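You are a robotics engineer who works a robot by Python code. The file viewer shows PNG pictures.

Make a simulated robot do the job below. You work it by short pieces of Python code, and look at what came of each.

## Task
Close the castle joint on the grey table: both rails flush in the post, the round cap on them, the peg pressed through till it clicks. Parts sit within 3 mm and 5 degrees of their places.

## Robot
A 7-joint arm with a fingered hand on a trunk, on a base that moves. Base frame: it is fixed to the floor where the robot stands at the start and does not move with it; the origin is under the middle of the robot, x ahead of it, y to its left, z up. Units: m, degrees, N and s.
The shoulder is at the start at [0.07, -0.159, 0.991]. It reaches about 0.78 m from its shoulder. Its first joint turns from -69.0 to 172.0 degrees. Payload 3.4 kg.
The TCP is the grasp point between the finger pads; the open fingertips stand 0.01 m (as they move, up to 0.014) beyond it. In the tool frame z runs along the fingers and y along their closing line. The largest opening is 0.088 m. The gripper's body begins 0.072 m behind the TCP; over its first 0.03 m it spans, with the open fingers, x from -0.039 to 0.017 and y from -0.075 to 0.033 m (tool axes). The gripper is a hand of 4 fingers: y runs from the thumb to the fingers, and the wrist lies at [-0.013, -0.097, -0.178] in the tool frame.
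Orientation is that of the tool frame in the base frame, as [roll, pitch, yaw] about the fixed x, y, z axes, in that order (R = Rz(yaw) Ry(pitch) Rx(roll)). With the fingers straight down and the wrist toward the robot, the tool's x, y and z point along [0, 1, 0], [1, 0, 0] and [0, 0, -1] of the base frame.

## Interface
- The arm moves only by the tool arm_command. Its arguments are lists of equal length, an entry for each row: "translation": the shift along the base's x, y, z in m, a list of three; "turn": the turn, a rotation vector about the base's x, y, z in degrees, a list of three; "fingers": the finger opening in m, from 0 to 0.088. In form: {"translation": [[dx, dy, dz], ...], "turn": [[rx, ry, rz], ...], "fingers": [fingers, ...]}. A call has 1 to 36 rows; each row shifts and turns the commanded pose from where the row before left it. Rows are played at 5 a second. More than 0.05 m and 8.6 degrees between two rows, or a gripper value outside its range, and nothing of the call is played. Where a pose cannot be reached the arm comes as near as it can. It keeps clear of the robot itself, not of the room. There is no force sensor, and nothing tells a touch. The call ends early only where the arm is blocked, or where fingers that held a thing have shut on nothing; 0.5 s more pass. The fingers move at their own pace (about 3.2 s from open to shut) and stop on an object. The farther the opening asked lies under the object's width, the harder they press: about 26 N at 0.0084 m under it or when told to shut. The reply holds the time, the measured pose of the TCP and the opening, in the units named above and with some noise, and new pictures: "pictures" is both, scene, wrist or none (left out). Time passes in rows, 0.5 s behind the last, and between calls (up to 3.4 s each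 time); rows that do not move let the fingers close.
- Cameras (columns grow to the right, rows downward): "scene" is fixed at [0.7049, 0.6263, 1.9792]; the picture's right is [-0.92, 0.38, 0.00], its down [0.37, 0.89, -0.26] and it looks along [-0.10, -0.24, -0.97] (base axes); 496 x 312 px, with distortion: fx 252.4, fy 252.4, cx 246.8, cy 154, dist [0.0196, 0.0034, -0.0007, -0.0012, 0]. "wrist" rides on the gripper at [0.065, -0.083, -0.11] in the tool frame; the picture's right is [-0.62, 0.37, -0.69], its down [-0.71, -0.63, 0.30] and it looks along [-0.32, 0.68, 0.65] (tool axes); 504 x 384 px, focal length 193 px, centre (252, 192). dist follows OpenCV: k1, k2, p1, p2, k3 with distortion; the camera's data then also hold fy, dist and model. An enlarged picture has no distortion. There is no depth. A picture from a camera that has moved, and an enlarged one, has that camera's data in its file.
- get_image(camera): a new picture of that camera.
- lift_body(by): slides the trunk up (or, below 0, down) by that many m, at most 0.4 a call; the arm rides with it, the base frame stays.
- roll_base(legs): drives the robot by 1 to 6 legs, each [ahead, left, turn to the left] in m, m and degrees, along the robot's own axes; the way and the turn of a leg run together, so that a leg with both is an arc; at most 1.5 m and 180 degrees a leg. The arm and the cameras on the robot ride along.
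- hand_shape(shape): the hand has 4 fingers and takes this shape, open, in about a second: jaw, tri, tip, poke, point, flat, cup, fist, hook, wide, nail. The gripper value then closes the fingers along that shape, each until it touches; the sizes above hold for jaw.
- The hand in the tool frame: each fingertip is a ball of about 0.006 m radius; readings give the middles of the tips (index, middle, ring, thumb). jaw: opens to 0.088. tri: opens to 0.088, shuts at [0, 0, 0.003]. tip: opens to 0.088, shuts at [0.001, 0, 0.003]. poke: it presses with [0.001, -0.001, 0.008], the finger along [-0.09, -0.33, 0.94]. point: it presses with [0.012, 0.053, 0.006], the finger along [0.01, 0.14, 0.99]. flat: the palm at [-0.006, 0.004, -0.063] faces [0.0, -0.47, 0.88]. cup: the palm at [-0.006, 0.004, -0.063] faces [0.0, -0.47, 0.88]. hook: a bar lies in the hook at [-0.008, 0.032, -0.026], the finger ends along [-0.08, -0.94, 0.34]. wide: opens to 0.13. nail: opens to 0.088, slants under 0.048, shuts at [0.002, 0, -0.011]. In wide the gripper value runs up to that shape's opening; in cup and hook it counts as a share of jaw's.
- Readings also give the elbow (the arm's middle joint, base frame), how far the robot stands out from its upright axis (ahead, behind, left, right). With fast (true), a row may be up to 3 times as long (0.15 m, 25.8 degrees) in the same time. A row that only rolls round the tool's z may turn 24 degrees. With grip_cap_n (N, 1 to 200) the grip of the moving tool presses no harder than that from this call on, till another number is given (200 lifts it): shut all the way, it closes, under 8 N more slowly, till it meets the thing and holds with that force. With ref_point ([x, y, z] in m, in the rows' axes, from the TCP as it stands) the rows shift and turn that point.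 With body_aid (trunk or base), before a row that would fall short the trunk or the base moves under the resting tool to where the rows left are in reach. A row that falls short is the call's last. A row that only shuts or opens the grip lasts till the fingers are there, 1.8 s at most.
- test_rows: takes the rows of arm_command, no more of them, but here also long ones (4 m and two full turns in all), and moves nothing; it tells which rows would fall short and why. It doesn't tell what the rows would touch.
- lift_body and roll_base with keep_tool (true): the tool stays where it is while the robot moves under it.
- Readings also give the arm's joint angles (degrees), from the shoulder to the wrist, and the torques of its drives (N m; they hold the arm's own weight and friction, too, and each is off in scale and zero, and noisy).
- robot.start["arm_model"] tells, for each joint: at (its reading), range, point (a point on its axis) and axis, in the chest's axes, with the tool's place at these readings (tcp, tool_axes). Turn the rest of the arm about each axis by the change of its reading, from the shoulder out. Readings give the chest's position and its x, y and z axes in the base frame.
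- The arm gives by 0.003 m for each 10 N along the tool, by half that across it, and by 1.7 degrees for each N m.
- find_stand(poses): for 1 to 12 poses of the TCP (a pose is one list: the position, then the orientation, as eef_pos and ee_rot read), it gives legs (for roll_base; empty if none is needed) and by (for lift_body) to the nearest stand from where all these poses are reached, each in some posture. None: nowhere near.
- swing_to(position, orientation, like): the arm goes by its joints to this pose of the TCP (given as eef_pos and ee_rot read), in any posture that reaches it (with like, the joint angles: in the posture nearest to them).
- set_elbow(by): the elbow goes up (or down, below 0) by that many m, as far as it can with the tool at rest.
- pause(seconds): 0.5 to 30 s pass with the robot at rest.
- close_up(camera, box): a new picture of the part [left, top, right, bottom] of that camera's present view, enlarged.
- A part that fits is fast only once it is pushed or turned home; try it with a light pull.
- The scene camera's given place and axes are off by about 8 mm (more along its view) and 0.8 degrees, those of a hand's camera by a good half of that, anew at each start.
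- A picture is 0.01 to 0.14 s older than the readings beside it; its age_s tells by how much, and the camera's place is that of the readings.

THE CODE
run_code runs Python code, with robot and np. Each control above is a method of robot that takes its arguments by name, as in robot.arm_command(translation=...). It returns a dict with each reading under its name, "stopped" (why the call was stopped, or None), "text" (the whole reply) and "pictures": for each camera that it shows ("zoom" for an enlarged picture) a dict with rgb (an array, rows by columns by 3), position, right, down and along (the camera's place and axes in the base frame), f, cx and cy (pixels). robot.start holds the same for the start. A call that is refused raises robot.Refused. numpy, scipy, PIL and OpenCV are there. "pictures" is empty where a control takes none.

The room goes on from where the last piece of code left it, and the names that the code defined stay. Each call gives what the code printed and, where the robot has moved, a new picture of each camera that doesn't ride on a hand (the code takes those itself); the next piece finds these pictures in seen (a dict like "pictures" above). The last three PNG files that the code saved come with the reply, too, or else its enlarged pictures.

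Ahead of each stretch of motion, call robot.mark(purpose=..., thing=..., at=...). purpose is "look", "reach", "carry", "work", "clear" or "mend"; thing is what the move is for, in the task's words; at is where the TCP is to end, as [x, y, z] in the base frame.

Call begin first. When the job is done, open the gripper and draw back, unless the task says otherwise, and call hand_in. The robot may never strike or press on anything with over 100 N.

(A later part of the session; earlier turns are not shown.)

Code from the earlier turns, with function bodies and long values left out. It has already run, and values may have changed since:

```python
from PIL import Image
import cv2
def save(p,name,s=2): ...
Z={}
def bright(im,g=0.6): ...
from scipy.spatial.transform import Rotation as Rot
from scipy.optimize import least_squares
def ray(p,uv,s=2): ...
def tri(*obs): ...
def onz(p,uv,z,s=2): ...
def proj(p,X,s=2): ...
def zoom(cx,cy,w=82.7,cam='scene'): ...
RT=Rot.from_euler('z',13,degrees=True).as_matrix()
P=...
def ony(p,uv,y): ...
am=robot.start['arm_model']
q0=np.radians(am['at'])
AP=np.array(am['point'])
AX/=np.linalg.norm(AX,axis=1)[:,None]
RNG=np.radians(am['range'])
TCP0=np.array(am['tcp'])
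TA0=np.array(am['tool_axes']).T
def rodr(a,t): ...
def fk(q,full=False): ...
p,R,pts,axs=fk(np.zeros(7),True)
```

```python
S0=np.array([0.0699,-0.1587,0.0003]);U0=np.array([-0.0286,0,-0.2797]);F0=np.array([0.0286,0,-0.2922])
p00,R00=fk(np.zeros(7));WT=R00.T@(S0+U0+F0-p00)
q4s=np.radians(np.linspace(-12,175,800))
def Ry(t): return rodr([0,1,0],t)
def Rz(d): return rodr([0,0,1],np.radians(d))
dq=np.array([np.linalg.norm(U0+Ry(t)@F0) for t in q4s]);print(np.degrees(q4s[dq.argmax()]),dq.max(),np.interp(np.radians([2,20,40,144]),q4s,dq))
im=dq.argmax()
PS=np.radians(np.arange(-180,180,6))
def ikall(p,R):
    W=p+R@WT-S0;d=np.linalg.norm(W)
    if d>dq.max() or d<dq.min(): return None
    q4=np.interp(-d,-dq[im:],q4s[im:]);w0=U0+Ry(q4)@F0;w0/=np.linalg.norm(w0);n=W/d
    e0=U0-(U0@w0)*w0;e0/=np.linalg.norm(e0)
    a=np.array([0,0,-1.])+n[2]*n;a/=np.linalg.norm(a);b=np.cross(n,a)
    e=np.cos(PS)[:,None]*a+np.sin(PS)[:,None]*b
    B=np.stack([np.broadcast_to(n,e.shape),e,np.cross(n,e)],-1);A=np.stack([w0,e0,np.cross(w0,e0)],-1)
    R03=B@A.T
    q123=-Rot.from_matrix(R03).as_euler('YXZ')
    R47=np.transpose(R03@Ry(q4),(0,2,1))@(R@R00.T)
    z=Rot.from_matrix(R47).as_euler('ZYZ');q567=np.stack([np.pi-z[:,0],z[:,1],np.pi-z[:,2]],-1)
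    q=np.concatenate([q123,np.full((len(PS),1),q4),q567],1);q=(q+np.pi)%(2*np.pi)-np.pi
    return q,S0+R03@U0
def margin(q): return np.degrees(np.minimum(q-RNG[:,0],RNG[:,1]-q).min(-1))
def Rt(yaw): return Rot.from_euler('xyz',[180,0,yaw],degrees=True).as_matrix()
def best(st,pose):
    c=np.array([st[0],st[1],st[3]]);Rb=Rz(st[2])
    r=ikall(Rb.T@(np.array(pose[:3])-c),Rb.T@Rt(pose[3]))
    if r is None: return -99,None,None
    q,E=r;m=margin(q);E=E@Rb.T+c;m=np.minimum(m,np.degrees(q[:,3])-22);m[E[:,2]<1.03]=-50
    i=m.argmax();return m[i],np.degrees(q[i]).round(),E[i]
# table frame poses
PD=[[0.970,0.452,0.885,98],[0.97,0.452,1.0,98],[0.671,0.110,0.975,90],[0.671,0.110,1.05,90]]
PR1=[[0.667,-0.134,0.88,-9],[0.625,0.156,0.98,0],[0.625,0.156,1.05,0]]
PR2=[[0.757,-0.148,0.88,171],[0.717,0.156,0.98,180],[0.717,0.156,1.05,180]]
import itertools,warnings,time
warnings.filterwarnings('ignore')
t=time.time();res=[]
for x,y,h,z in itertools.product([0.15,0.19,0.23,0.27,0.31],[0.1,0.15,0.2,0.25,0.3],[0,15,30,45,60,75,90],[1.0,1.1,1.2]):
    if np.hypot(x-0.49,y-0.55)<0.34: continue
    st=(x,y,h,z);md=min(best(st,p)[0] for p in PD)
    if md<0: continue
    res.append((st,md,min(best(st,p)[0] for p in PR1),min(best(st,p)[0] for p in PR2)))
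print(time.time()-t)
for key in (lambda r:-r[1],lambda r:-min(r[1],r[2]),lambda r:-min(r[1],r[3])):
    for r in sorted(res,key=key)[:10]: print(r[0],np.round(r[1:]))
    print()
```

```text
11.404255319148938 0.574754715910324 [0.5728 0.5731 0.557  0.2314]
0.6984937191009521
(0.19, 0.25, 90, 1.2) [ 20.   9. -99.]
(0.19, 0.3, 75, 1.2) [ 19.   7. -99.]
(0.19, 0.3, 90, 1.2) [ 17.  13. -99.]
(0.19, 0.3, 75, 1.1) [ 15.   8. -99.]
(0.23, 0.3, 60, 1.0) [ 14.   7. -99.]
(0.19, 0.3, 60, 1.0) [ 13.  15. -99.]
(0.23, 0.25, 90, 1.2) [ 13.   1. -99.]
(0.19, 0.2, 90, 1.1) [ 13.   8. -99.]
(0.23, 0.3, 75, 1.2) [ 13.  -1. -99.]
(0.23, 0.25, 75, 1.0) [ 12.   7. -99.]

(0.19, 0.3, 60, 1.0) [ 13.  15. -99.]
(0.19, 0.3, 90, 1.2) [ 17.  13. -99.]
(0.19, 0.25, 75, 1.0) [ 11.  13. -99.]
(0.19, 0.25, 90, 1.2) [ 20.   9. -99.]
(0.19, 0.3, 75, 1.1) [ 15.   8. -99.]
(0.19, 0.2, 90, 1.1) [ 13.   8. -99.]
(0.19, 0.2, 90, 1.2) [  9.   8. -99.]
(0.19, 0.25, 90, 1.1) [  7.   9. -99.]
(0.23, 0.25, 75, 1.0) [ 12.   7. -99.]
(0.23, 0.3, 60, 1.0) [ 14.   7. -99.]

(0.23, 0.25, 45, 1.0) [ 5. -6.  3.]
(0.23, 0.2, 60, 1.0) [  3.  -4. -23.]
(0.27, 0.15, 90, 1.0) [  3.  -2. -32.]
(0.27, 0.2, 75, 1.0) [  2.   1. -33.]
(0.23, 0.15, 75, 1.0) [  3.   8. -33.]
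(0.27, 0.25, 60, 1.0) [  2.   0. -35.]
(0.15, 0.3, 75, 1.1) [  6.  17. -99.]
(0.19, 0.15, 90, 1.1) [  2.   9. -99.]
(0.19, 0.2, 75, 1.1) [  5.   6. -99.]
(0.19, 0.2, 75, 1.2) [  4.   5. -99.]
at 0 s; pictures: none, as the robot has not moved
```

```python
q,E=ikall(TCP0,TA0);i=np.abs(q-q0).sum(1).argmin();print(np.degrees(q[i]),fk(q[i])[0]-TCP0)
res=[]
for x,y,h,z in itertools.product([0.15,0.17,0.19,0.21],[0.22,0.25,0.28,0.30],[60,70,80,90,100],[1.05,1.1,1.15,1.2]):
    st=(x,y,h,z);md=min(best(st,p)[0] for p in PD)
    if md<5: continue
    mr=min(best(st,p)[0] for p in PR1)
    res.append((st,md,mr))
for r in sorted(res,key=lambda r:-min(r[1:]))[:12]: print(r[0],np.round(r[1:]))
for st in [(0.17,0.28,90,1.15),(0.18,0.28,90,1.2)]:
    print(st)
    for p in PD+PR1+[[0.712,0.551,0.872,y] for y in (60,90,120)]+[[0.671,0.156,z,y] for y in (30,60,90) for z in (1.0,1.11)]+[[0.6,0.25,1.15,90]]: print(p,*best(st,p))
```

```text
[ 158.5355  -17.5457   82.0809   31.4112  120.9817  106.4034 -128.595 ] [-0.0001  0.0002  0.0001]
(0.17, 0.3, 70, 1.05) [16. 15.]
(0.19, 0.3, 90, 1.2) [17. 13.]
(0.17, 0.3, 80, 1.2) [14. 13.]
(0.17, 0.28, 80, 1.1) [13. 13.]
(0.17, 0.3, 80, 1.1) [13. 14.]
(0.17, 0.3, 80, 1.15) [20. 13.]
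(0.17, 0.28, 90, 1.15) [12. 15.]
(0.19, 0.22, 100, 1.15) [13. 12.]
(0.17, 0.3, 90, 1.15) [12. 17.]
(0.17, 0.25, 90, 1.15) [12. 14.]
(0.17, 0.28, 70, 1.05) [12. 14.]
(0.17, 0.25, 80, 1.1) [16. 11.]
(0.17, 0.28, 90, 1.15)
[0.97, 0.452, 0.885, 98] 16.131502212662525 [ -48.   74. -128.   38.   67.   49. -155.] [0.604  0.3217 1.1007]
[0.97, 0.452, 1.0, 98] 17.768100775216702 [109.  60. -90.  43. -93.  52. 154.] [0.5844 0.4607 1.1879]
[0.671, 0.11, 0.975, 90] 25.215422932927726 [ 129.   73. -122.  116.  -61.   89.   75.] [0.6033 0.3861 1.1987]
[0.671, 0.11, 1.05, 90] 12.34718799146929 [ 116.   75. -126.  114.  -63.  103.   85.] [0.605  0.3866 1.1869]
[0.667, -0.134, 0.88, -9] 21.698272497076815 [ -36.   57.   14.   60.  -71.   65. -150.] [0.5586 0.2345 1.0367]
[0.625, 0.156, 0.98, 0] 15.470353717112236 [ 127.   39. -103.  129. -123.   29. -155.] [0.525  0.507  1.2762]
[0.625, 0.156, 1.05, 0] 17.769444371391696 [ 130.   32. -116.  126. -136.   38. -151.] [0.4991 0.513  1.3033]
[0.712, 0.551, 0.872, 60] 38.33180986060951 [131.  26. -43. 106. 124.  22. -52.] [0.4672 0.5466 1.2958]
[0.712, 0.551, 0.872, 90] 29.423752248923368 [110.   9. -59. 115. -54.  23. 119.] [0.3948 0.6114 1.2298]
[0.712, 0.551, 0.872, 120] 27.958682220022652 [ 87.   6. -72. 116. -42.  63. 103.] [0.3837 0.6245 1.1257]
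[0.671, 0.156, 1.0, 30] 17.151944591670855 [ 77.  47. -90. 127. -74.  69. 155.] [0.5538 0.5141 1.1128]
[0.671, 0.156, 1.11, 30] 16.59972970551327 [  92.   53. -119.  120.  -90.   79.  155.] [0.5662 0.499  1.1705]
[0.671, 0.156, 1.0, 60] 14.961963995111681 [ 47.  52. -71. 129. -47.  98. 128.] [0.5663 0.4529 1.0407]
[0.671, 0.156, 1.11, 60] 21.87321500609031 [ 102.   58. -125.  122.  -76.   90.  120.] [0.5789 0.4712 1.1921]
[0.671, 0.156, 1.0, 90] 20.624527966963534 [ 108.   65. -108.  123.  -61.   93.   81.] [0.5936 0.4363 1.1879]
[0.671, 0.156, 1.11, 90] 9.691265049409862 [ 118.   65. -136.  117.  -72.  105.   91.] [0.5911 0.4275 1.215 ]
[0.6, 0.25, 1.15, 90] 9.24724425086778 [ 151.   -2. -136.  135. -122.   53.  105.] [0.337  0.4668 1.4059]
(0.18, 0.28, 90, 1.2)
[0.97, 0.452, 0.885, 98] 15.817450943462774 [ 53.  57. -70.  38. -54.  47. 156.] [0.5874 0.4482 1.1135]
[0.97, 0.452, 1.0, 98] 24.076010637496438 [105.  58. -80.  50. -92.  45. 148.] [0.5902 0.4726 1.2277]
[0.671, 0.11, 0.975, 90] 27.143821066657058 [ 119.   77. -105.  117.  -54.   87.   70.] [0.6173 0.3788 1.225 ]
[0.671, 0.11, 1.05, 90] 18.924307040183308 [ 119.   74. -119.  117.  -61.   96.   78.] [0.6148 0.3882 1.2371]
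[0.667, -0.134, 0.88, -9] 32.12013289127699 [ -32.   38.  -13.   58.  -47.   71. -140.] [0.5168 0.2128 1.0314]
[0.625, 0.156, 0.98, 0] 13.966262731743472 [ 139.   42. -100.  130. -128.   14. -148.] [0.548  0.4704 1.3443]
[0.625, 0.156, 1.05, 0] 13.552879486090566 [ 128.   36. -108.  130. -125.   31. -156.] [0.5246 0.5113 1.336 ]
[0.712, 0.551, 0.872, 60] 40.689263824454045 [120.  25. -39. 103. 122.  17. -44.] [0.4741 0.5739 1.3031]
[0.712, 0.551, 0.872, 90] 31.877746420572983 [104.  11. -52. 112. -37.  22. 107.] [0.4127 0.617  1.2476]
[0.712, 0.551, 0.872, 120] 30.290335089496814 [ 87.   8. -62. 114. -35.  57.  95.] [0.4012 0.6225 1.1715]
[0.671, 0.156, 1.0, 30] 14.8955207105301 [ 65.  43. -75. 129. -63.  70. 156.] [0.5504 0.5137 1.1143]
[0.671, 0.156, 1.11, 30] 17.667286510899448 [  76.   51. -102.  126.  -80.   80.  154.] [0.5746 0.4996 1.1691]
[0.671, 0.156, 1.0, 60] 12.906720065636692 [ 38.  43. -59. 131. -36.  97. 131.] [0.5487 0.4533 1.0446]
[0.671, 0.156, 1.11, 60] 15.72792491251597 [ 72.  60. -97. 128. -63.  97. 120.] [0.5948 0.4615 1.1683]
[0.671, 0.156, 1.0, 90] 18.717347976245332 [ 86.  66. -82. 125. -50.  96.  79.] [0.6064 0.4351 1.1899]
[0.671, 0.156, 1.11, 90] 16.538375857226637 [ 118.   63. -127.  123.  -70.   98.   84.] [0.5987 0.4352 1.265 ]
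[0.6, 0.25, 1.15, 90] 1.0964326474969874 [ 102.   47. -131.  143.  -83.  109.   84.] [0.558  0.5169 1.2559]
at 0 s; pictures: none, as the robot has not moved
```

```python
def flip(q):
    f=q.copy();f[:,4]+=np.pi;f[:,5]*=-1;f[:,6]+=np.pi;return (f+np.pi)%(2*np.pi)-np.pi
def best(st,pose,fl=False):
    c=np.array([st[0],st[1],st[3]]);Rb=Rz(st[2])
    r=ikall(Rb.T@(np.array(pose[:3])-c),Rb.T@Rt(pose[3]))
    if r is None: return -99,None,None
    q,E=r
    if fl:q=flip(q)
    m=margin(q);E=E@Rb.T+c;m=np.minimum(m,np.degrees(q[:,3])-22);m[E[:,2]<1.08]=-50;m[E[:,1]>0.53]=-50
    i=m.argmax();return m[i],np.degrees(q[i]).round(),E[i]
res=[]
for x,y,h,z in itertools.product([0.15,0.17,0.19,0.21],[0.19,0.22,0.25,0.28,0.30],[60,70,80,90,100],[1.1,1.15,1.2]):
    st=(x,y,h,z);m=[min(best(st,p,fl)[0] for p in PP) for PP in (PD,PR1) for fl in (0,1)]
    res.append((st,*m))
for key in (lambda r:-r[1],lambda r:-r[2],lambda r:-min(r[2],r[4])):
    for r in sorted(res,key=key)[:6]: print(r[0],np.round(r[1:]))
    print()
res=[]
for x,y,h,z in itertools.product([0.05,0.1,0.15,0.19],[0.05,0.1,0.15,0.2,0.25],[0,20,45,70,90],[1.2]):
    st=(x,y,h,z)
    for fl in (0,1):
      for nm,PP in (('1',PR1),('2',PR2)):
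        mr=min(best(st,p,fl)[0] for p in PP)
        mc=max((min(best(st,p,fl)[0] for p in [[0.712,0.551,0.872,yy+30],[0.671,0.156,1.0,yy],[0.671,0.156,1.11,yy]]),yy) for yy in (0,30,60,90))
        res.append((st,fl,nm,mr,*mc))
for r in sorted(res,key=lambda r:-min(r[3],r[4]))[:14]: print(r[:3],np.round(r[3:]))
```

```text
(0.19, 0.3, 80, 1.2) [22. 22.  9.  9.]
(0.17, 0.28, 80, 1.15) [20. 20. 11. 11.]
(0.17, 0.3, 70, 1.1) [20. 20. 11. 11.]
(0.17, 0.3, 80, 1.15) [20. 21. 13. 13.]
(0.19, 0.25, 90, 1.2) [20. 20.  9.  9.]
(0.17, 0.3, 70, 1.15) [19. 19. 10. 10.]

(0.19, 0.3, 80, 1.2) [22. 22.  9.  9.]
(0.17, 0.3, 80, 1.15) [20. 21. 13. 13.]
(0.17, 0.28, 80, 1.15) [20. 20. 11. 11.]
(0.17, 0.3, 70, 1.1) [20. 20. 11. 11.]
(0.19, 0.25, 90, 1.2) [20. 20.  9.  9.]
(0.17, 0.3, 70, 1.15) [19. 19. 10. 10.]

(0.19, 0.3, 90, 1.2) [17. 17. 13. 13.]
(0.17, 0.3, 80, 1.2) [14. 14. 13. 13.]
(0.17, 0.28, 80, 1.1) [13. 13. 13. 13.]
(0.17, 0.3, 80, 1.15) [20. 21. 13. 13.]
(0.17, 0.28, 90, 1.15) [12. 12. 15. 15.]
(0.17, 0.25, 90, 1.15) [12. 12. 14. 14.]

((0.05, 0.2, 70, 1.2), 1, '1') [35. 30. 60.]
((0.05, 0.2, 70, 1.2), 0, '1') [34. 30. 90.]
((0.1, 0.2, 90, 1.2), 1, '1') [29. 29. 30.]
((0.1, 0.15, 90, 1.2), 1, '1') [29. 29. 30.]
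((0.05, 0.15, 90, 1.2), 0, '1') [26. 34. 90.]
((0.05, 0.15, 90, 1.2), 1, '1') [26. 34. 90.]
((0.1, 0.25, 70, 1.2), 1, '1') [25. 25. 30.]
((0.1, 0.2, 90, 1.2), 0, '1') [29. 25. 90.]
((0.1, 0.2, 70, 1.2), 1, '1') [26. 25. 30.]
((0.05, 0.15, 70, 1.2), 0, '1') [29. 24. 90.]
((0.05, 0.15, 70, 1.2), 1, '1') [35. 24. 90.]
((0.05, 0.25, 45, 1.2), 1, '1') [27. 24. 90.]
((0.1, 0.25, 70, 1.2), 0, '1') [25. 24.  0.]
((0.1, 0.2, 70, 1.2), 0, '1') [26. 22. 30.]
at 0 s; pictures: none, as the robot has not moved
```

```python
st=(0.18,0.27,85,1.19)
for p in [[0.72,0.25,1.13,95]]+PD: print(p,*best(st,p,1))
B1=RT@np.array([0.18,0.27,0]);tgt=Rz(98).T@(RT@np.array([0.72,0.25,1.13])-B1);print(B1,tgt)
like=best(st,[0.72,0.25,1.13,95],1)[1]
robot.mark(purpose='reach',thing='dark rail',at=[0.843,0.660,0.885])
r=robot.lift_body(by=0.2,keep_tool=True);print(r['text'])
try:
    r=robot.swing_to(position=tgt.tolist(),orientation=[180,0,95+13-98],like=like.tolist());print(r['text'])
except robot.Refused as e: print('refused',e)
```

```text
[0.72, 0.25, 1.13, 95] 19.950650978905884 [ 108.   35. -118.  124.  105.  -91.  -82.] [0.5432 0.5085 1.2682]
[0.97, 0.452, 0.885, 98] 18.967916919127887 [116.  73. -25.  41.  -5. -20.   7.] [0.6203 0.378  1.1993]
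[0.97, 0.452, 1.0, 98] 28.844242891877833 [  68.   49. -100.   51.  131.  -66.  -21.] [0.5868 0.457  1.1358]
[0.671, 0.11, 0.975, 90] 21.668935391775957 [  96.   67.  -87.  122.  128.  -92. -107.] [0.6191 0.3842 1.1974]
[0.671, 0.11, 1.05, 90] 21.67143585350956 [ 121.   63. -118.  122.  114.  -92. -104.] [0.6104 0.3875 1.2566]
[0.1146 0.3036 0.    ] [ 0.0271 -0.5397  1.13  ]
time_s: 0.8
eef_pos: [0.36, 0.1655, 1.2438]
ee_rot: [-180.0, -0.1, 90.0]
opening: 0.0877
shape: jaw
fingertips: [[0.0049, 0.0484, 0.002], [-0.0087, 0.0492, 0.0032], [-0.0231, 0.0502, -0.0004], [-0.0002, -0.05, 0.0012]]
joint angles: [158.9, -15.2, 81.2, 36.9, 122.5, 104.4, -126.2]
joint torques: [5.4, 8.39, 0.41, -3.22, -0.3, -0.34, -0.03]
elbow: [0.1673, -0.0569, 1.2397]
out of reach, approached as far as the arm can: row 1
trunk travel left (down, up): [-0.621, 0.219]
robot x, y, heading: [-0.0002, 0.0019, -0.1]
stands out: [0.424, 0.225, 0.25, 0.223]
chest position: [-0.0005, -0.0008, 0.9982]
chest axes: [[1.0, 0.0, -0.0001], [0.0, 1.0, 0.0001], [0.0001, -0.0001, 1.0]]
time_s: 8.9
eef_pos: [0.0266, -0.54, 1.1292]
ee_rot: [180.0, -0.4, 10.0]
opening: 0.0878
shape: jaw
fingertips: [[0.0049, 0.0484, 0.002], [-0.0087, 0.0492, 0.0032], [-0.0231, 0.0502, -0.0004], [-0.0002, -0.05, 0.0012]]
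joint angles: [144.1, 16.6, -138.1, 95.3, 67.5, -83.4, -59.6]
joint torques: [1.47, -5.55, -4.33, -3.49, 0.27, 0.13, -0.05]
elbow: [0.2069, -0.2547, 1.225]
trunk travel left (down, up): [-0.621, 0.219]
robot x, y, heading: [-0.0002, 0.0019, -0.1]
stands out: [0.282, 0.225, 0.223, 0.606]
chest position: [-0.0012, -0.0002, 0.999]
chest axes: [[1.0, 0.0, 0.0003], [0.0, 1.0, 0.0016], [-0.0003, -0.0016, 1.0]]
at 9 s; pictures: scene
```

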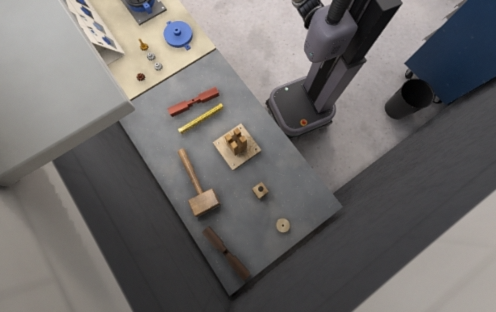

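```python
def show(r):
    print({k:r[k] for k in ('time_s','eef_pos','ee_rot','opening','fingertips','joint angles','joint torques','elbow','robot x, y, heading','chest position','stopped') if k in r})
    for l in r['text'].split('\n'):
        if l.split(':')[0] not in r: print('  >',l)
r=robot.lift_body(by=0.19,keep_tool=True);show(r)
if r['eef_pos'][2]>1.1 and r['chest position'][2]>1.15:
    r=robot.roll_base(legs=[[0.115,0.303,0],[0,0,98]]);show(r)
    w=robot.get_image(camera='wrist')['pictures']['wrist']; save(w,'c.png')
```

```text
{'time_s': 12.2, 'eef_pos': [0.028, -0.5397, 1.13], 'ee_rot': [180.0, -0.3, 10.0], 'opening': 0.0878, 'fingertips': [[0.0049, 0.0484, 0.002], [-0.0087, 0.0492, 0.0032], [-0.0231, 0.0502, -0.0004], [-0.0002, -0.05, 0.0012]], 'joint angles': [138.4, 20.4, -117.9, 124.1, 88.0, -62.2, -84.9], 'joint torques': [2.82, -4.55, -4.48, -3.09, 0.44, 0.08, -0.1], 'elbow': [0.2331, -0.2789, 1.3849], 'robot x, y, heading': [-0.0002, 0.0019, -0.1], 'chest position': [-0.0014, -0.0019, 1.1863], 'stopped': None}
{'time_s': 18.3, 'eef_pos': [0.6462, 0.3889, 1.1294], 'ee_rot': [-179.9, -0.2, 106.0], 'opening': 0.0878, 'fingertips': [[0.0049, 0.0484, 0.002], [-0.0087, 0.0492, 0.0032], [-0.0231, 0.0502, -0.0004], [-0.0002, -0.05, 0.0012]], 'joint angles': [138.4, 20.3, -118.1, 124.1, 87.8, -62.3, -84.7], 'joint torques': [2.76, -4.57, -4.87, -3.29, 0.37, 0.0, -0.07], 'elbow': [0.3667, 0.5577, 1.3852], 'robot x, y, heading': [0.1101, 0.3019, 96.0], 'chest position': [0.1142, 0.3035, 1.1867], 'stopped': None}
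at 18 s; pictures: scene, c.png
```

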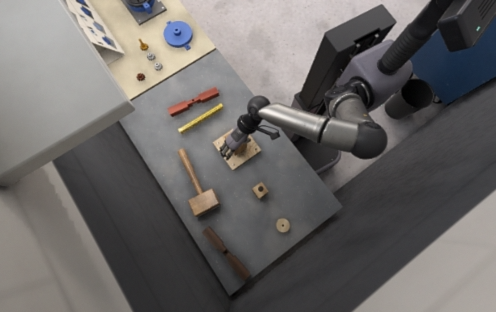

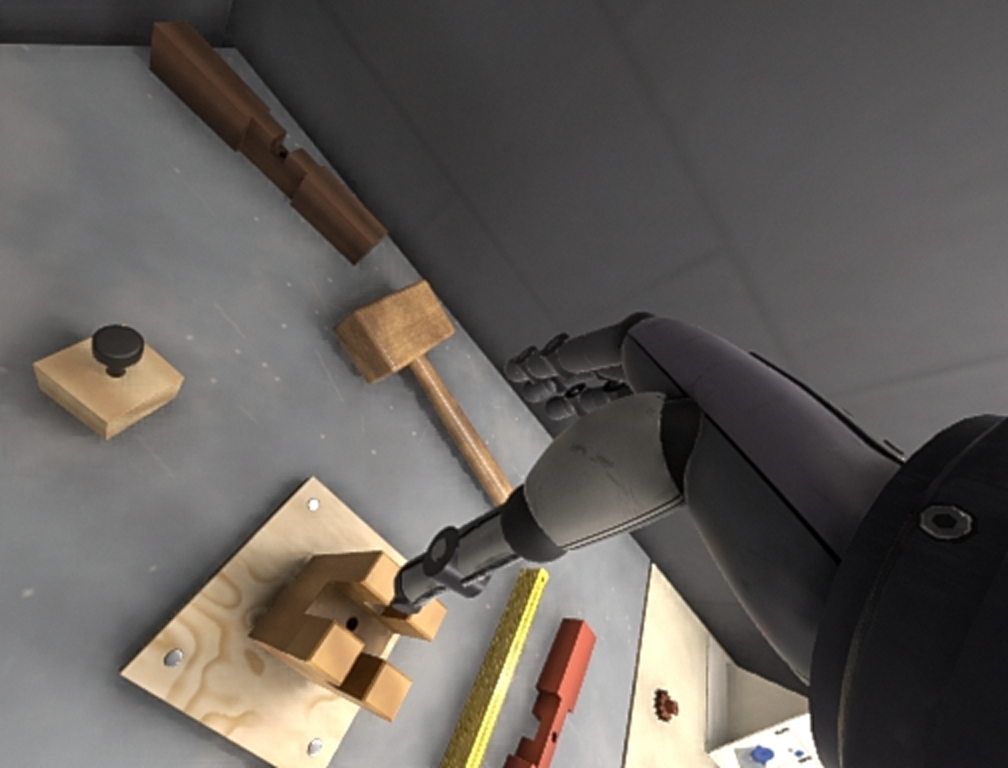

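```python
def wshot(n=6):
    rs=[robot.get_image(camera='wrist') for _ in range(n)]
    return rs
rs=wshot();print(rs[0]['text']);
for r in rs: print(r['pictures']['wrist']['position'],r['pictures']['wrist']['along'],r.get('eef_pos'),r.get('ee_rot'))
Z['w1post']=zoom(148,312,190,'wrist');Z['w1dark']=zoom(134,70,170,'wrist');Z['w1peg']=zoom(54,190,90,'wrist');Z['w1top']=zoom(176,317,120,'wrist');Z['w1red']=zoom(272,344,100,'wrist')
save(Z['w1post'],'a.png');save(bright(Z['w1dark']['rgb']),'b.png');save(bright(Z['w1peg']['rgb'],.8),'c.png')
for k in ('w1post','w1dark','w1peg'):print(Z[k]['position'],Z[k]['along'])
```

```text
taken
[0.5494 0.4278 1.2407] [ 0.7452 -0.1224 -0.6555] None None
[0.5494 0.4278 1.2407] [ 0.7452 -0.1224 -0.6555] None None
[0.5494 0.4278 1.2407] [ 0.7452 -0.1224 -0.6555] None None
[0.5494 0.4278 1.2407] [ 0.7452 -0.1224 -0.6555] None None
[0.5494 0.4278 1.2407] [ 0.7452 -0.1224 -0.6555] None None
[0.5494 0.4278 1.2407] [ 0.7452 -0.1224 -0.6555] None None
[0.5494 0.4278 1.2407] [ 0.7452 -0.1224 -0.6555]
[0.5494 0.4278 1.2407] [ 0.7452 -0.1224 -0.6555]
[0.5494 0.4278 1.2407] [ 0.7452 -0.1224 -0.6555]
at 18 s; pictures: a.png, b.png, c.png
```

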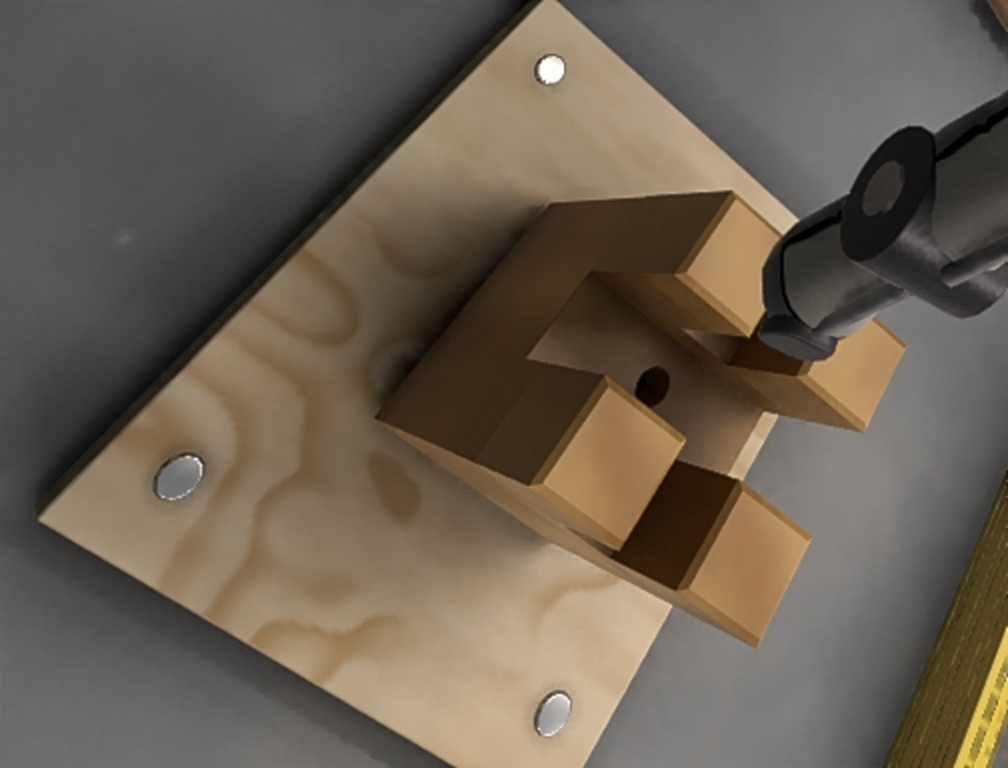

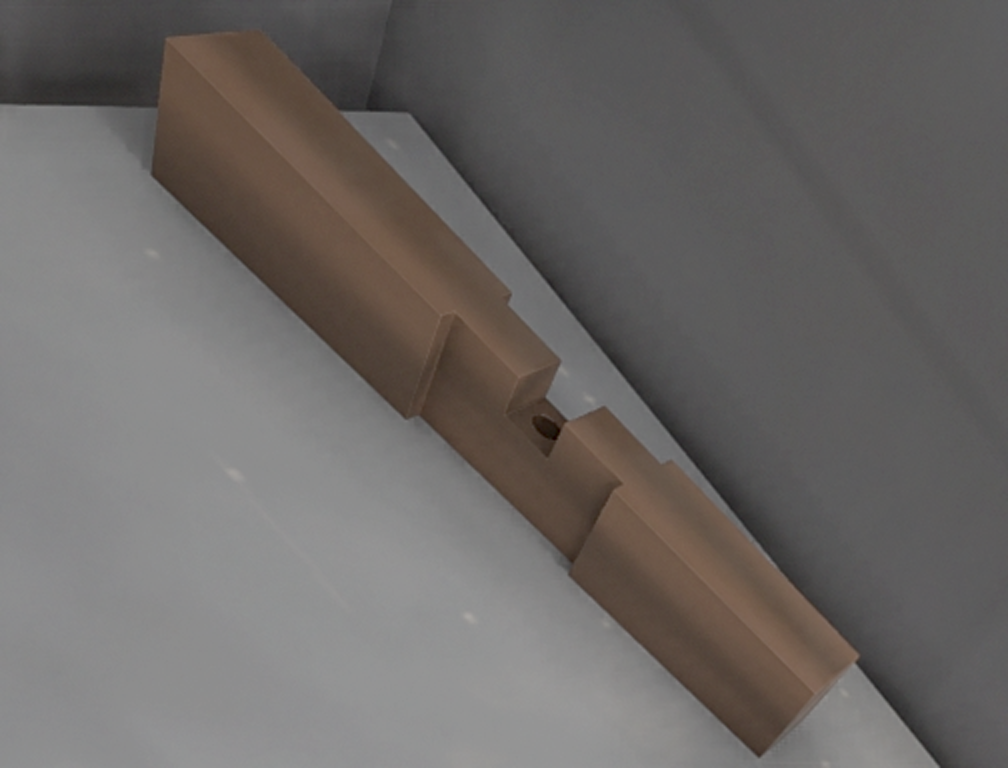

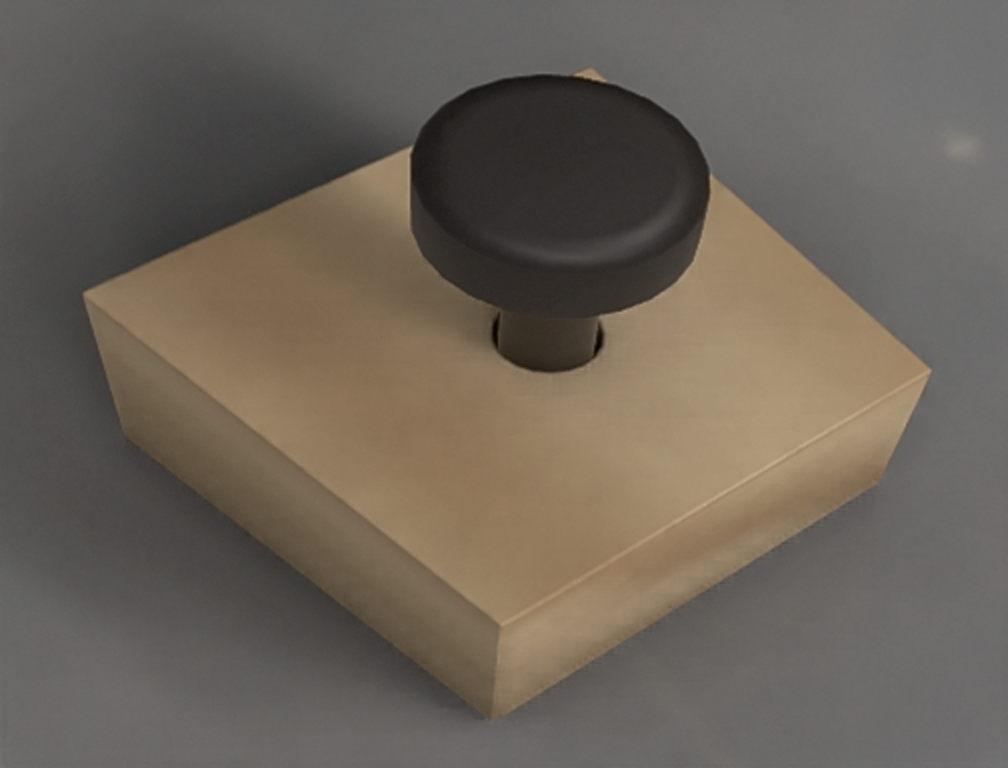

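```python
PV={};PP={}   # value, prior(mean,sigma)
def par(k,v,s): PV[k]=float(v);PP[k]=(float(v),s)
def par6(n,st,sr):
    for i in range(3): par(f'{n}.t{i}',0,st);par(f'{n}.r{i}',0,np.radians(sr))
par6('scene',0.008,0.8);par6('mount',0.004,0.45);PP['scene.t2']=(0,0.02)
VIEW={}
def reg(v,*keys,st=0.0005,sr=0.08):
    if v!='scene' and f'{v}.t0' not in PV: par6(v,st,sr)
    for k in keys: VIEW[k]=v
reg('scene','post','red','peg','dark');reg('w0','wpost','wpeg','wred','wdark');reg('w1','w1post','w1dark','w1peg','w1top','w1red')
def g6(P,n): return np.array([P[f'{n}.t{i}'] for i in range(3)]),cv2.Rodrigues(np.array([P[f'{n}.r{i}'] for i in range(3)]))[0]
def cam(k,P=None):
    P=P or PV;p=Z[k];R=np.stack([p['right'],p['down'],p['along']],1);u,_,vt=np.linalg.svd(R);R=u@vt;o=np.array(p['position'],float)
    for n in (['scene'] if VIEW[k]=='scene' else [VIEW[k],'mount']):
        t,r=g6(P,n);o=o+R@t;R=R@r
    return dict(p,position=o,right=R[:,0],down=R[:,1],along=R[:,2])
for k,v in dict(zt=.861,px=.619,py=.303,pa=.0325,pb=.08,tp=.015,zp=.994,s1=.0115,s2=.0085,d1=.042,d2=.034,dx=.828,dy=.703,L=.125,W=.0165,dH=.042,n=.034,dm=.011,dk=.0085,dd=.017,rx=.726,ry=.022,rH=.034,rm=.008,rk=.0115,rd=.017,hx=.602,hy=.529,ha=.025,hH=.043).items(): par(k,v,0.02)
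par('c',0.0012,0.001);par('cz',0.0015,0.002)
for k,v in dict(pyaw=13,dyaw=111,ryaw=4,hyaw=13).items(): par(k,np.radians(v),0.1)
def rz(a): c,s=np.cos(a),np.sin(a);return np.array([[c,-s,0],[s,c,0],[0,0,1]])
POSE={'post':lambda P:(np.array([P['px'],P['py'],P['zp']]),rz(P['pyaw'])),
'plate':lambda P:(np.array([P['px'],P['py'],P['zt']+P['tp']]),rz(P['pyaw'])),
'dark':lambda P:(np.array([P['dx'],P['dy'],P['zt']+P['dH']]),rz(P['dyaw'])),
'red':lambda P:(np.array([P['rx'],P['ry'],P['zt']+P['rH']]),rz(P['ryaw'])),
'hold':lambda P:(np.array([P['hx'],P['hy'],P['zt']+P['hH']]),rz(P['hyaw']))}
OBS=[]
def ob(k,o,d):
    OBS.append((k,o,compile('['+','.join('('+e+')' for e in d)+']','e','eval'),np.array(list(d.values()),float),list(d)))
ob('post','plate',{'-pb,-pb,0':(543,41),'-pb,pb,0':(785,360),'pb,pb,0':(443,603),'pb,-pb,0':(205,270),'-pa,pa,0':(612,337),'pa,pa,0':(474,428)})
ob('wpost','plate',{'-pb,-pb,0':(645,714),'-pb,pb,0':(135,385),'pb,pb,0':(445,85),'pb,-pb,0':(840,400),'-pa,pa,0':(394,387),'-pa,-pa,0':(585,522),'-pb,pb,-tp':(123,412),'-pb,-pb,-tp':(622,731)})
ob('w1post','plate',{'-pb,pb,0':(39,518),'-pa,pa,0':(376,417),'pa,pa,0':(548,204)})
ob('post','post',{'-pa,-pa,-cz':(501,90),'-pa,pa,-cz':(612,238),'pa,pa,-cz':(457,344),'pa,-pa,-cz':(346,196),'0,0,-d1':(484,257),'-s1,pa,-d1':(562,314),'s1,pa,-d1':(513,346)})
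ob('wpost','post',{'-pa,-pa,-cz':(756,346),'-pa,pa,-cz':(543,176),'pa,pa,-cz':(660,46),'pa,-pa,-cz':(851,212),'-pa,s2,-d2':(576,307),'-pa,-s2,-d2':(628,346)})
ob('w1post','post',{'-pa,-pa,-cz':(756,647),'-pa,pa,-cz':(531,487),'pa,pa,-cz':(731,191),'pa,-pa,-cz':(907,346),'0,0,-d1':(652,386),'-s1,pa,-d1':(527,357),'s1,pa,-d1':(592,272),'s1,pa,-cz':(677,274),'-s1,pa,-cz':(606,375),'-s1,-pa,-cz':(811,537),'s1,-pa,-cz':(863,432),'s1,s2,-d2':(682,329)})
ob('dark','dark',{'-L,-W,0':(245,107),'-L,W,0':(307,48),'L,W,0':(724,522),'L,-W,0':(665,588),'-n,-W,0':(392,278),'n,-W,0':(506,407),'-dk,dm,0':(487,273),'-dk,-dm,0':(447,313),'dk,-dm,0':(476,346)})
ob('wdark','dark',{'-L,-W,0':(887,331),'-L,W,0':(834,384),'-L,W,-dH':(773,539),'-n,W,0':(434,29),'-n,W,-dH':(388,216)})
ob('w1dark','dark',{'-L,-W,0':(858,657),'-L,W,0':(816,696),'-L,W,-dH':(761,757),'L,W,0':(166,39),'L,-W,0':(261,30),'L,W,-dH':(151,174),'n,W,-dH':(408,418),'n,W,0':(442,316),'-n,W,-dH':(569,574),'dk,dm,0':(519,378),'dk,-dm,0':(561,360),'dk,dm,-dd':(506,413),'-dk,-dm,0':(605,406),'-n,-W,0':(672,461),'n,-W,0':(511,293)})
ob('red','red',{'-L,-W,0':(729,56),'-L,W,0':(765,123),'L,W,0':(184,387),'L,-W,0':(151,318),'0,0,0':(459,217),'-L,W,-rH':(774,163),'L,W,-rH':(210,421),'n,W,-rH':(417,326),'-n,W,-rH':(572,255),'n,rm,0':(391,269),'-n,rm,0':(546,199),'n,-W,0':(366,220),'-n,-W,0':(521,149),'rk,rm,-rH':(458,285),'-rk,rm,-rH':(513,260)})
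ob('wred','red',{'-L,-W,0':(519,696),'-L,W,0':(453,637),'L,W,0':(686,192),'L,-W,0':(735,245),'0,0,0':(612,415),'-L,W,-rH':(391,659),'-L,-W,-rH':(458,716)})
ob('peg','hold',{'-ha,ha,0':(479,129),'-ha,-ha,0':(402,25),'ha,-ha,0':(298,100),'ha,ha,0':(374,207)})
ob('wpeg','hold',{'-ha,ha,0':(244,287),'-ha,-ha,0':(561,525),'ha,-ha,0':(748,419),'-ha,-ha,-hH':(530,701),'-ha,ha,-hH':(235,489)})
ob('w1peg','hold',{'-ha,ha,0':(83,294),'-ha,-ha,0':(500,626),'ha,-ha,0':(932,370),'-ha,-ha,-hH':(493,720),'ha,ha,0':(590,67)})
def resid(P,obs):
    out=[]
    for k,o,c,uv,_ in obs:
        t,R=POSE[o](P);X=np.array(eval(c,{},P),float)@R.T+t
        out.append(proj(cam(k,P),X)-uv)
    return out
def solve(free=None,obs=None,extra=None,sig=1.5,quiet=False):
    free=free or list(PV);obs=OBS if obs is None else obs
    m=np.array([PP[k][0] for k in free]);s=np.array([PP[k][1] for k in free])
    def f(x):
        P=dict(PV);P.update(zip(free,m+x*s))
        return np.concatenate([r.ravel()/sig for r in resid(P,obs)]+[x]+([extra(P)] if extra else []))
    so=least_squares(f,(np.array([PV[k] for k in free])-m)/s,diff_step=None,method='lm')
    PV.update(zip(free,map(float,m+so.x*s)));sd=np.sqrt(np.diag(np.linalg.inv(so.jac.T@so.jac)))*s
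    if not quiet:
        ang=lambda k:'.r' in k or 'yaw' in k
        print('; '.join(f"{k} {PV[k]*(57.296 if ang(k) else 1000):.2f}±{e*(57.296 if ang(k) else 1000):.2f}" for k,e in zip(free,sd)))
    return so
solve()
for o,r in zip(OBS,resid(PV,OBS)): print(o[0],o[1],np.linalg.norm(r,axis=1).round(1))
```

```text
scene.t0 1.52±3.81; scene.r0 -0.59±0.10; scene.t1 -3.39±3.65; scene.r1 -0.25±0.13; scene.t2 5.70±4.37; scene.r2 0.12±0.19; mount.t0 -1.42±3.44; mount.r0 0.11±0.15; mount.t1 -1.13±3.25; mount.r1 0.23±0.10; mount.t2 -1.60±3.42; mount.r2 0.22±0.14; w0.t0 0.26±0.47; w0.r0 -0.05±0.06; w0.t1 -0.22±0.48; w0.r1 0.03±0.07; w0.t2 -0.17±0.48; w0.r2 0.05±0.06; w1.t0 -0.28±0.46; w1.r0 0.06±0.06; w1.t1 0.21±0.47; w1.r1 -0.03±0.07; w1.t2 0.15±0.48; w1.r2 -0.04±0.06; zt 853.23±4.05; px 624.85±3.55; py 307.24±3.47; pa 32.51±0.12; pb 79.17±0.26; tp 16.93±0.43; zp 991.79±4.34; s1 11.21±0.11; s2 8.10±0.23; d1 49.60±2.05; d2 36.07±2.03; dx 834.30±3.53; dy 707.99±3.46; L 124.28±0.42; W 16.56±0.12; dH 48.21±0.30; n 33.48±0.17; dm 10.69±0.26; dk 8.90±0.19; dd 16.78±0.75; rx 731.57±4.33; ry 24.71±4.20; rH 34.59±0.44; rm 7.43±0.38; rk 12.11±0.43; rd 17.00±20.00; hx 608.14±3.18; hy 533.24±3.11; ha 24.70±0.09; hH 48.83±0.34; c 1.20±1.00; cz 1.43±1.97; pyaw 12.96±0.20; dyaw 111.06±0.21; ryaw 4.24±0.21; hyaw 12.98±0.22
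post plate [1.3 0.9 2.8 1.1 3.5 2.8]
wpost plate [0.9 0.3 1.5 1.7 3.3 1.2 1.6 2.1]
w1post plate [1.6 1.2 2.2]
post post [1.9 0.6 2.  0.7 2.  2.5 1.8]
wpost post [2.4 1.4 1.2 1.  0.6 0.5]
w1post post [0.5 1.7 2.3 1.5 1.  1.7 0.7 2.4 1.  1.6 0.9 0.3]
dark dark [1.1 0.6 1.6 1.7 2.4 0.9 2.2 1.1 1.6]
wdark dark [0.9 0.5 1.  1.2 1.6]
w1dark dark [1.5 2.2 1.1 0.6 1.2 0.6 1.4 0.5 0.3 0.6 1.6 0.9 0.4 1.1 1. ]
red red [1.  0.8 0.6 1.6 2.  0.6 1.  1.7 2.  1.6 0.4 1.  0.1 0.3 0.2]
wred red [0.6 1.1 0.6 0.3 1.  0.8 0.3]
peg hold [0.3 0.3 1.  2. ]
wpeg hold [1.2 1.4 0.7 0.8 1.8]
w1peg hold [1.4 1.7 1.4 0.1 0.7]
at 18 s; pictures: none, as the robot has not moved
```

```python
Z['w1f']=zoom(276,190,84,'wrist');Z['w1t']=zoom(215,288,84,'wrist');reg('w1','w1f','w1t')
Z['s1h']=zoom(238,140);reg('scene','s1h')
def pose(r): return np.array(r['eef_pos']),Rot.from_euler('xyz',r['ee_rot'],degrees=True).as_matrix()
R1={'eef_pos': [0.6462, 0.3889, 1.1294], 'ee_rot': [-179.9, -0.2, 106.0],'fingertips': [[0.0049, 0.0484, 0.002], [-0.0087, 0.0492, 0.0032], [-0.0231, 0.0502, -0.0004], [-0.0002, -0.05, 0.0012]]}
for rr,k in ((robot.start,'wpost'),(R1,'w1f')):
    p,R=pose(rr);print(R.T@(Z[k]['position']-p),R.T@Z[k]['right'],R.T@Z[k]['along'])
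def big(k,g=0.7): return np.ascontiguousarray(cv2.resize(bright(Z[k]['rgb'],g),None,fx=2,fy=2,interpolation=cv2.INTER_CUBIC))
def poly(im,uv,col=(0,255,0),closed=False): cv2.polylines(im,[np.round(np.clip(uv-0.5,-5000,5000)*16).astype(np.int32)],closed,col,1,cv2.LINE_AA,4)
def sph(c,X,r):
    d=X-c['position'];d/=np.linalg.norm(d);a=np.cross(d,[1,0,0]);a/=np.linalg.norm(a);b=np.cross(d,a);t=np.linspace(0,2*np.pi,40)[:,None]
    return proj(c,X+r*(a*np.cos(t)+b*np.sin(t)))
p,R=pose(R1)
for k,n in (('w1f','a.png'),('w1t','b.png'),('s1h','c.png')):
    im_=big(k,.55)
    for t in R1['fingertips']: poly(im_,sph(cam(k),p+R@t,0.006))
    Image.fromarray(im_).save(n)
```

```text
[ 0.066  -0.0826 -0.1092] [-0.6184  0.3687 -0.6941] [-0.3254  0.6837  0.6532]
[ 0.0645 -0.0825 -0.1109] [-0.6212  0.3664 -0.6928] [-0.3253  0.6837  0.6532]
at 18 s; pictures: a.png, b.png, c.png
```

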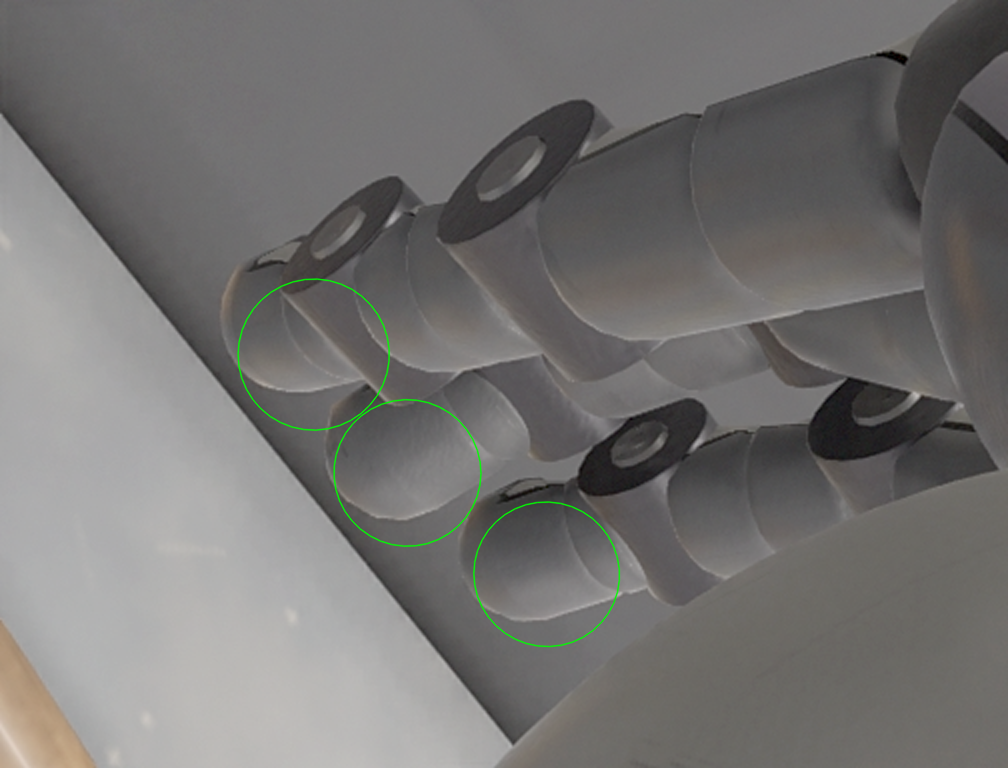

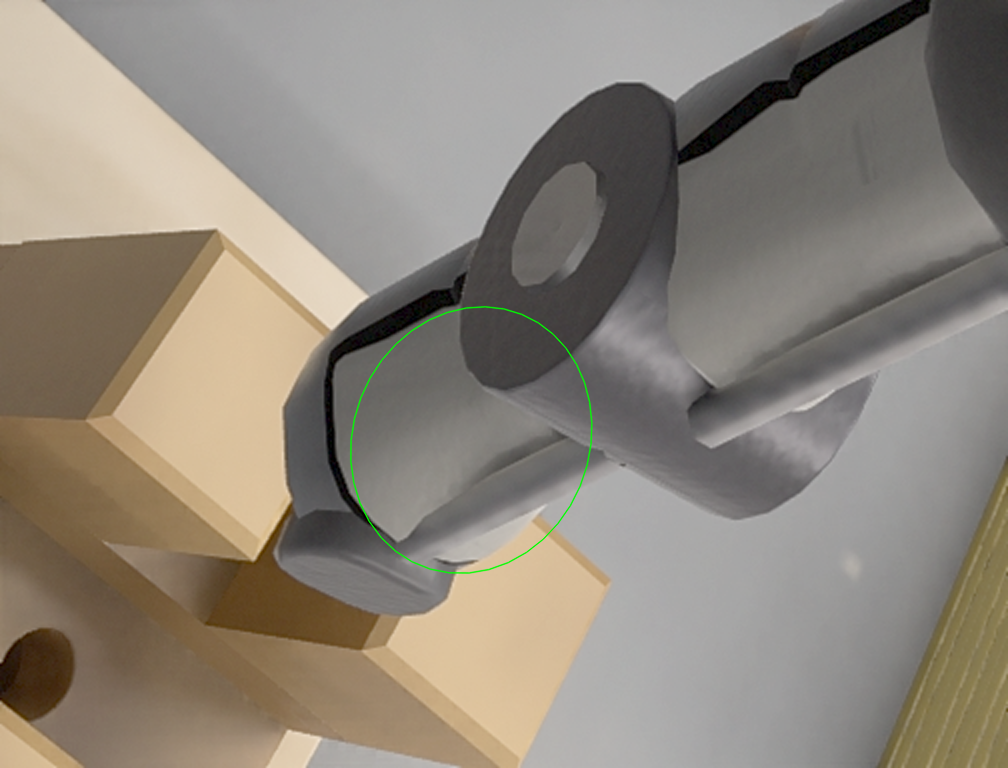

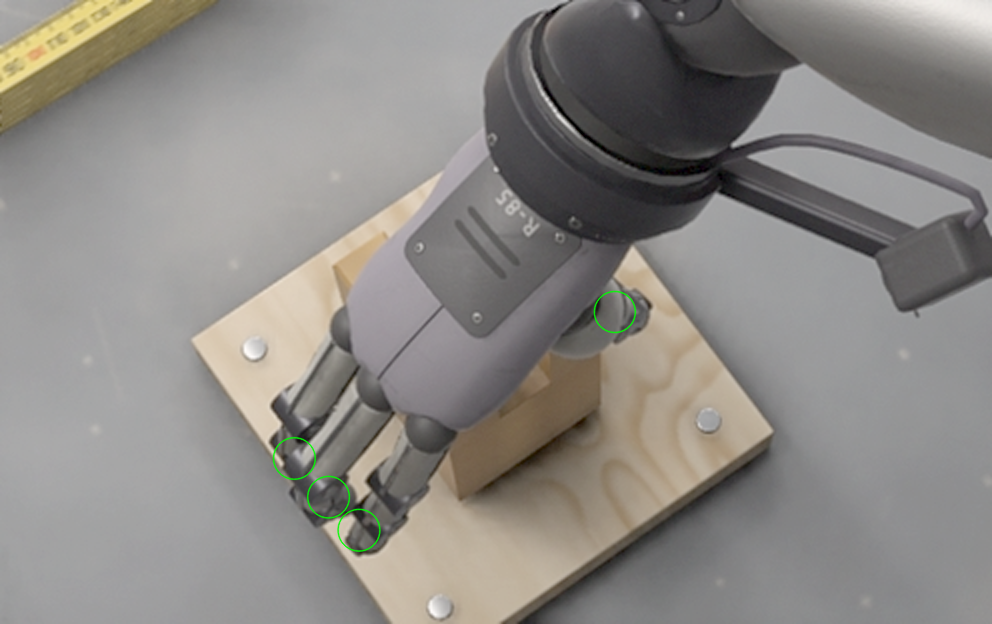

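```python
CT=np.array([0.0652,-0.0826,-0.110])
_r=np.array([-0.6198,0.3676,-0.6935]);_a=np.array([-0.3253,0.6837,0.6532]);CR=np.stack([_r,np.cross(_a,_r),_a],1);u,_,vt=np.linalg.svd(CR);CR=u@vt
def toolpose(k,P=None):
    P=P or PV;p=Z[k];R=np.stack([p['right'],p['down'],p['along']],1);u,_,vt=np.linalg.svd(R);R=u@vt;o=np.array(p['position'],float)
    t,r=g6(P,VIEW[k]);o=o+R@t;R=R@r;Rt_=R@CR.T
    return o-Rt_@CT,Rt_
FT=np.array(R1['fingertips'])
def fing_extra(P):
    p,R=toolpose('w1f',P);X=FT@R.T+p
    return np.concatenate([((proj(cam('w1f',P),X[:3])-[(297,320),(399,448),(533,549)])/14).ravel(),(proj(cam('w1t',P),X[3])-(420,425))/30])
solve(extra=fing_extra)
CMD=[np.array(R1['eef_pos']),Rt(106)]
def rows(way,f0,step=0.03,ang=6,ease=True):
    """way: list of (p,R,f); corner-rounded polyline with eased speed"""
    ps=[CMD[0]]+[np.array(w[0],float) for w in way];Rs=[CMD[1]]+[w[1] for w in way];fs=[f0]+[w[2] for w in way]
    st=[w[3] if len(w)>3 else step for w in way]
    ln=[max(np.linalg.norm(ps[i+1]-ps[i])/st[i],np.degrees(Rot.from_matrix(Rs[i+1]@Rs[i].T).magnitude())/ang,1e-3) for i in range(len(way))]
    cs=np.concatenate([[0],np.cumsum(ln)]);n=int(np.ceil(cs[-1]))
    w=np.ones(n)
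    if ease and n>=3: w=np.concatenate([[.35,.7],np.ones(n-2),[.7,.35]])
    s=np.cumsum(w)/w.sum()*cs[-1];T=[];U=[];F=[];pp,Rp=CMD
    for v in s:
        i=min(np.searchsorted(cs,v-1e-9)-1,len(way)-1);a=(v-cs[i])/ln[i]
        p=ps[i]+a*(ps[i+1]-ps[i]);R=Rot.from_rotvec(a*Rot.from_matrix(Rs[i+1]@Rs[i].T).as_rotvec()).as_matrix()@Rs[i]
        T.append((p-pp).tolist());U.append(Rot.from_matrix(R@Rp.T).as_rotvec(degrees=True).tolist());F.append(float(np.clip(fs[i]+a*(fs[i+1]-fs[i]),0,0.088)));pp,Rp=p,R
    return dict(translation=T,turn=U,fingers=F),pp,Rp
FING=[0.088];LAST=[None]
def go(way,test=False,step=0.03,ang=6,**kw):
    a,p,R=rows(way,FING[0],step,ang)
    if test: print(len(a['turn']),robot.test_rows(**a)['text']);return
    r=robot.arm_command(**a,**kw);CMD[0],CMD[1]=p,R;FING[0]=a['fingers'][-1];LAST[0]=r;show(r)
    pm,Rm=pose(r);print('meas-cmd',(pm-p)*1000,Rot.from_matrix(Rm@R.T).as_rotvec(degrees=True));return r
def grip(f,n=1,**kw):
    r=robot.arm_command(translation=[[0,0,0]]*n,turn=[[0,0,0]]*n,fingers=[f]*n,**kw);FING[0]=f;LAST[0]=r;show(r);return r
t,R=POSE['dark'](PV);G=t+R@[-0.052,0,-0.014];RG=Rt(np.degrees(PV['dyaw']));print(G)
up=lambda h:np.array([0,0,h])
way=[(G+up(0.10)+[-0.03,-0.04,0],RG,0.06),(G+up(0.045),RG,0.056)]
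go(way+[(G,RG,0.056)],test=True)
```

```text
scene.t0 -1.36±2.86; scene.r0 -0.59±0.10; scene.t1 -5.45±2.11; scene.r1 -0.24±0.13; scene.t2 5.15±2.10; scene.r2 0.16±0.14; mount.t0 0.59±0.65; mount.r0 0.08±0.12; mount.t1 1.19±0.71; mount.r1 0.24±0.09; mount.t2 0.48±2.12; mount.r2 0.24±0.11; w0.t0 0.33±0.46; w0.r0 -0.05±0.06; w0.t1 -0.29±0.47; w0.r1 0.03±0.07; w0.t2 -0.21±0.47; w0.r2 0.05±0.06; w1.t0 -0.37±0.46; w1.r0 0.06±0.06; w1.t1 0.25±0.47; w1.r1 -0.03±0.07; w1.t2 0.17±0.48; w1.r2 -0.04±0.06; zt 851.48±2.17; px 626.58±1.82; py 303.64±1.00; pa 32.59±0.10; pb 79.37±0.21; tp 16.96±0.43; zp 990.38±2.74; s1 11.24±0.11; s2 8.12±0.23; d1 49.72±2.05; d2 36.18±2.03; dx 836.82±2.19; dy 705.29±1.37; L 124.59±0.34; W 16.60±0.12; dH 48.34±0.29; n 33.57±0.16; dm 10.72±0.26; dk 8.92±0.19; dd 16.83±0.75; rx 733.39±2.31; ry 20.34±1.46; rH 34.68±0.44; rm 7.45±0.38; rk 12.14±0.43; rd 17.00±20.00; hx 609.97±1.75; hy 530.24±0.94; ha 24.76±0.07; hH 48.94±0.33; c 1.20±1.00; cz 1.44±1.97; pyaw 12.93±0.15; dyaw 111.02±0.17; ryaw 4.20±0.17; hyaw 12.95±0.17
[0.8555 0.6567 0.8858]
17 every row is in reach
fingertips at the last pose, as now bent (base frame): [[0.9, 0.678, 0.885], [0.906, 0.666, 0.884], [0.911, 0.653, 0.887], [0.809, 0.638, 0.886]]
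at 18 s; pictures: scene
```

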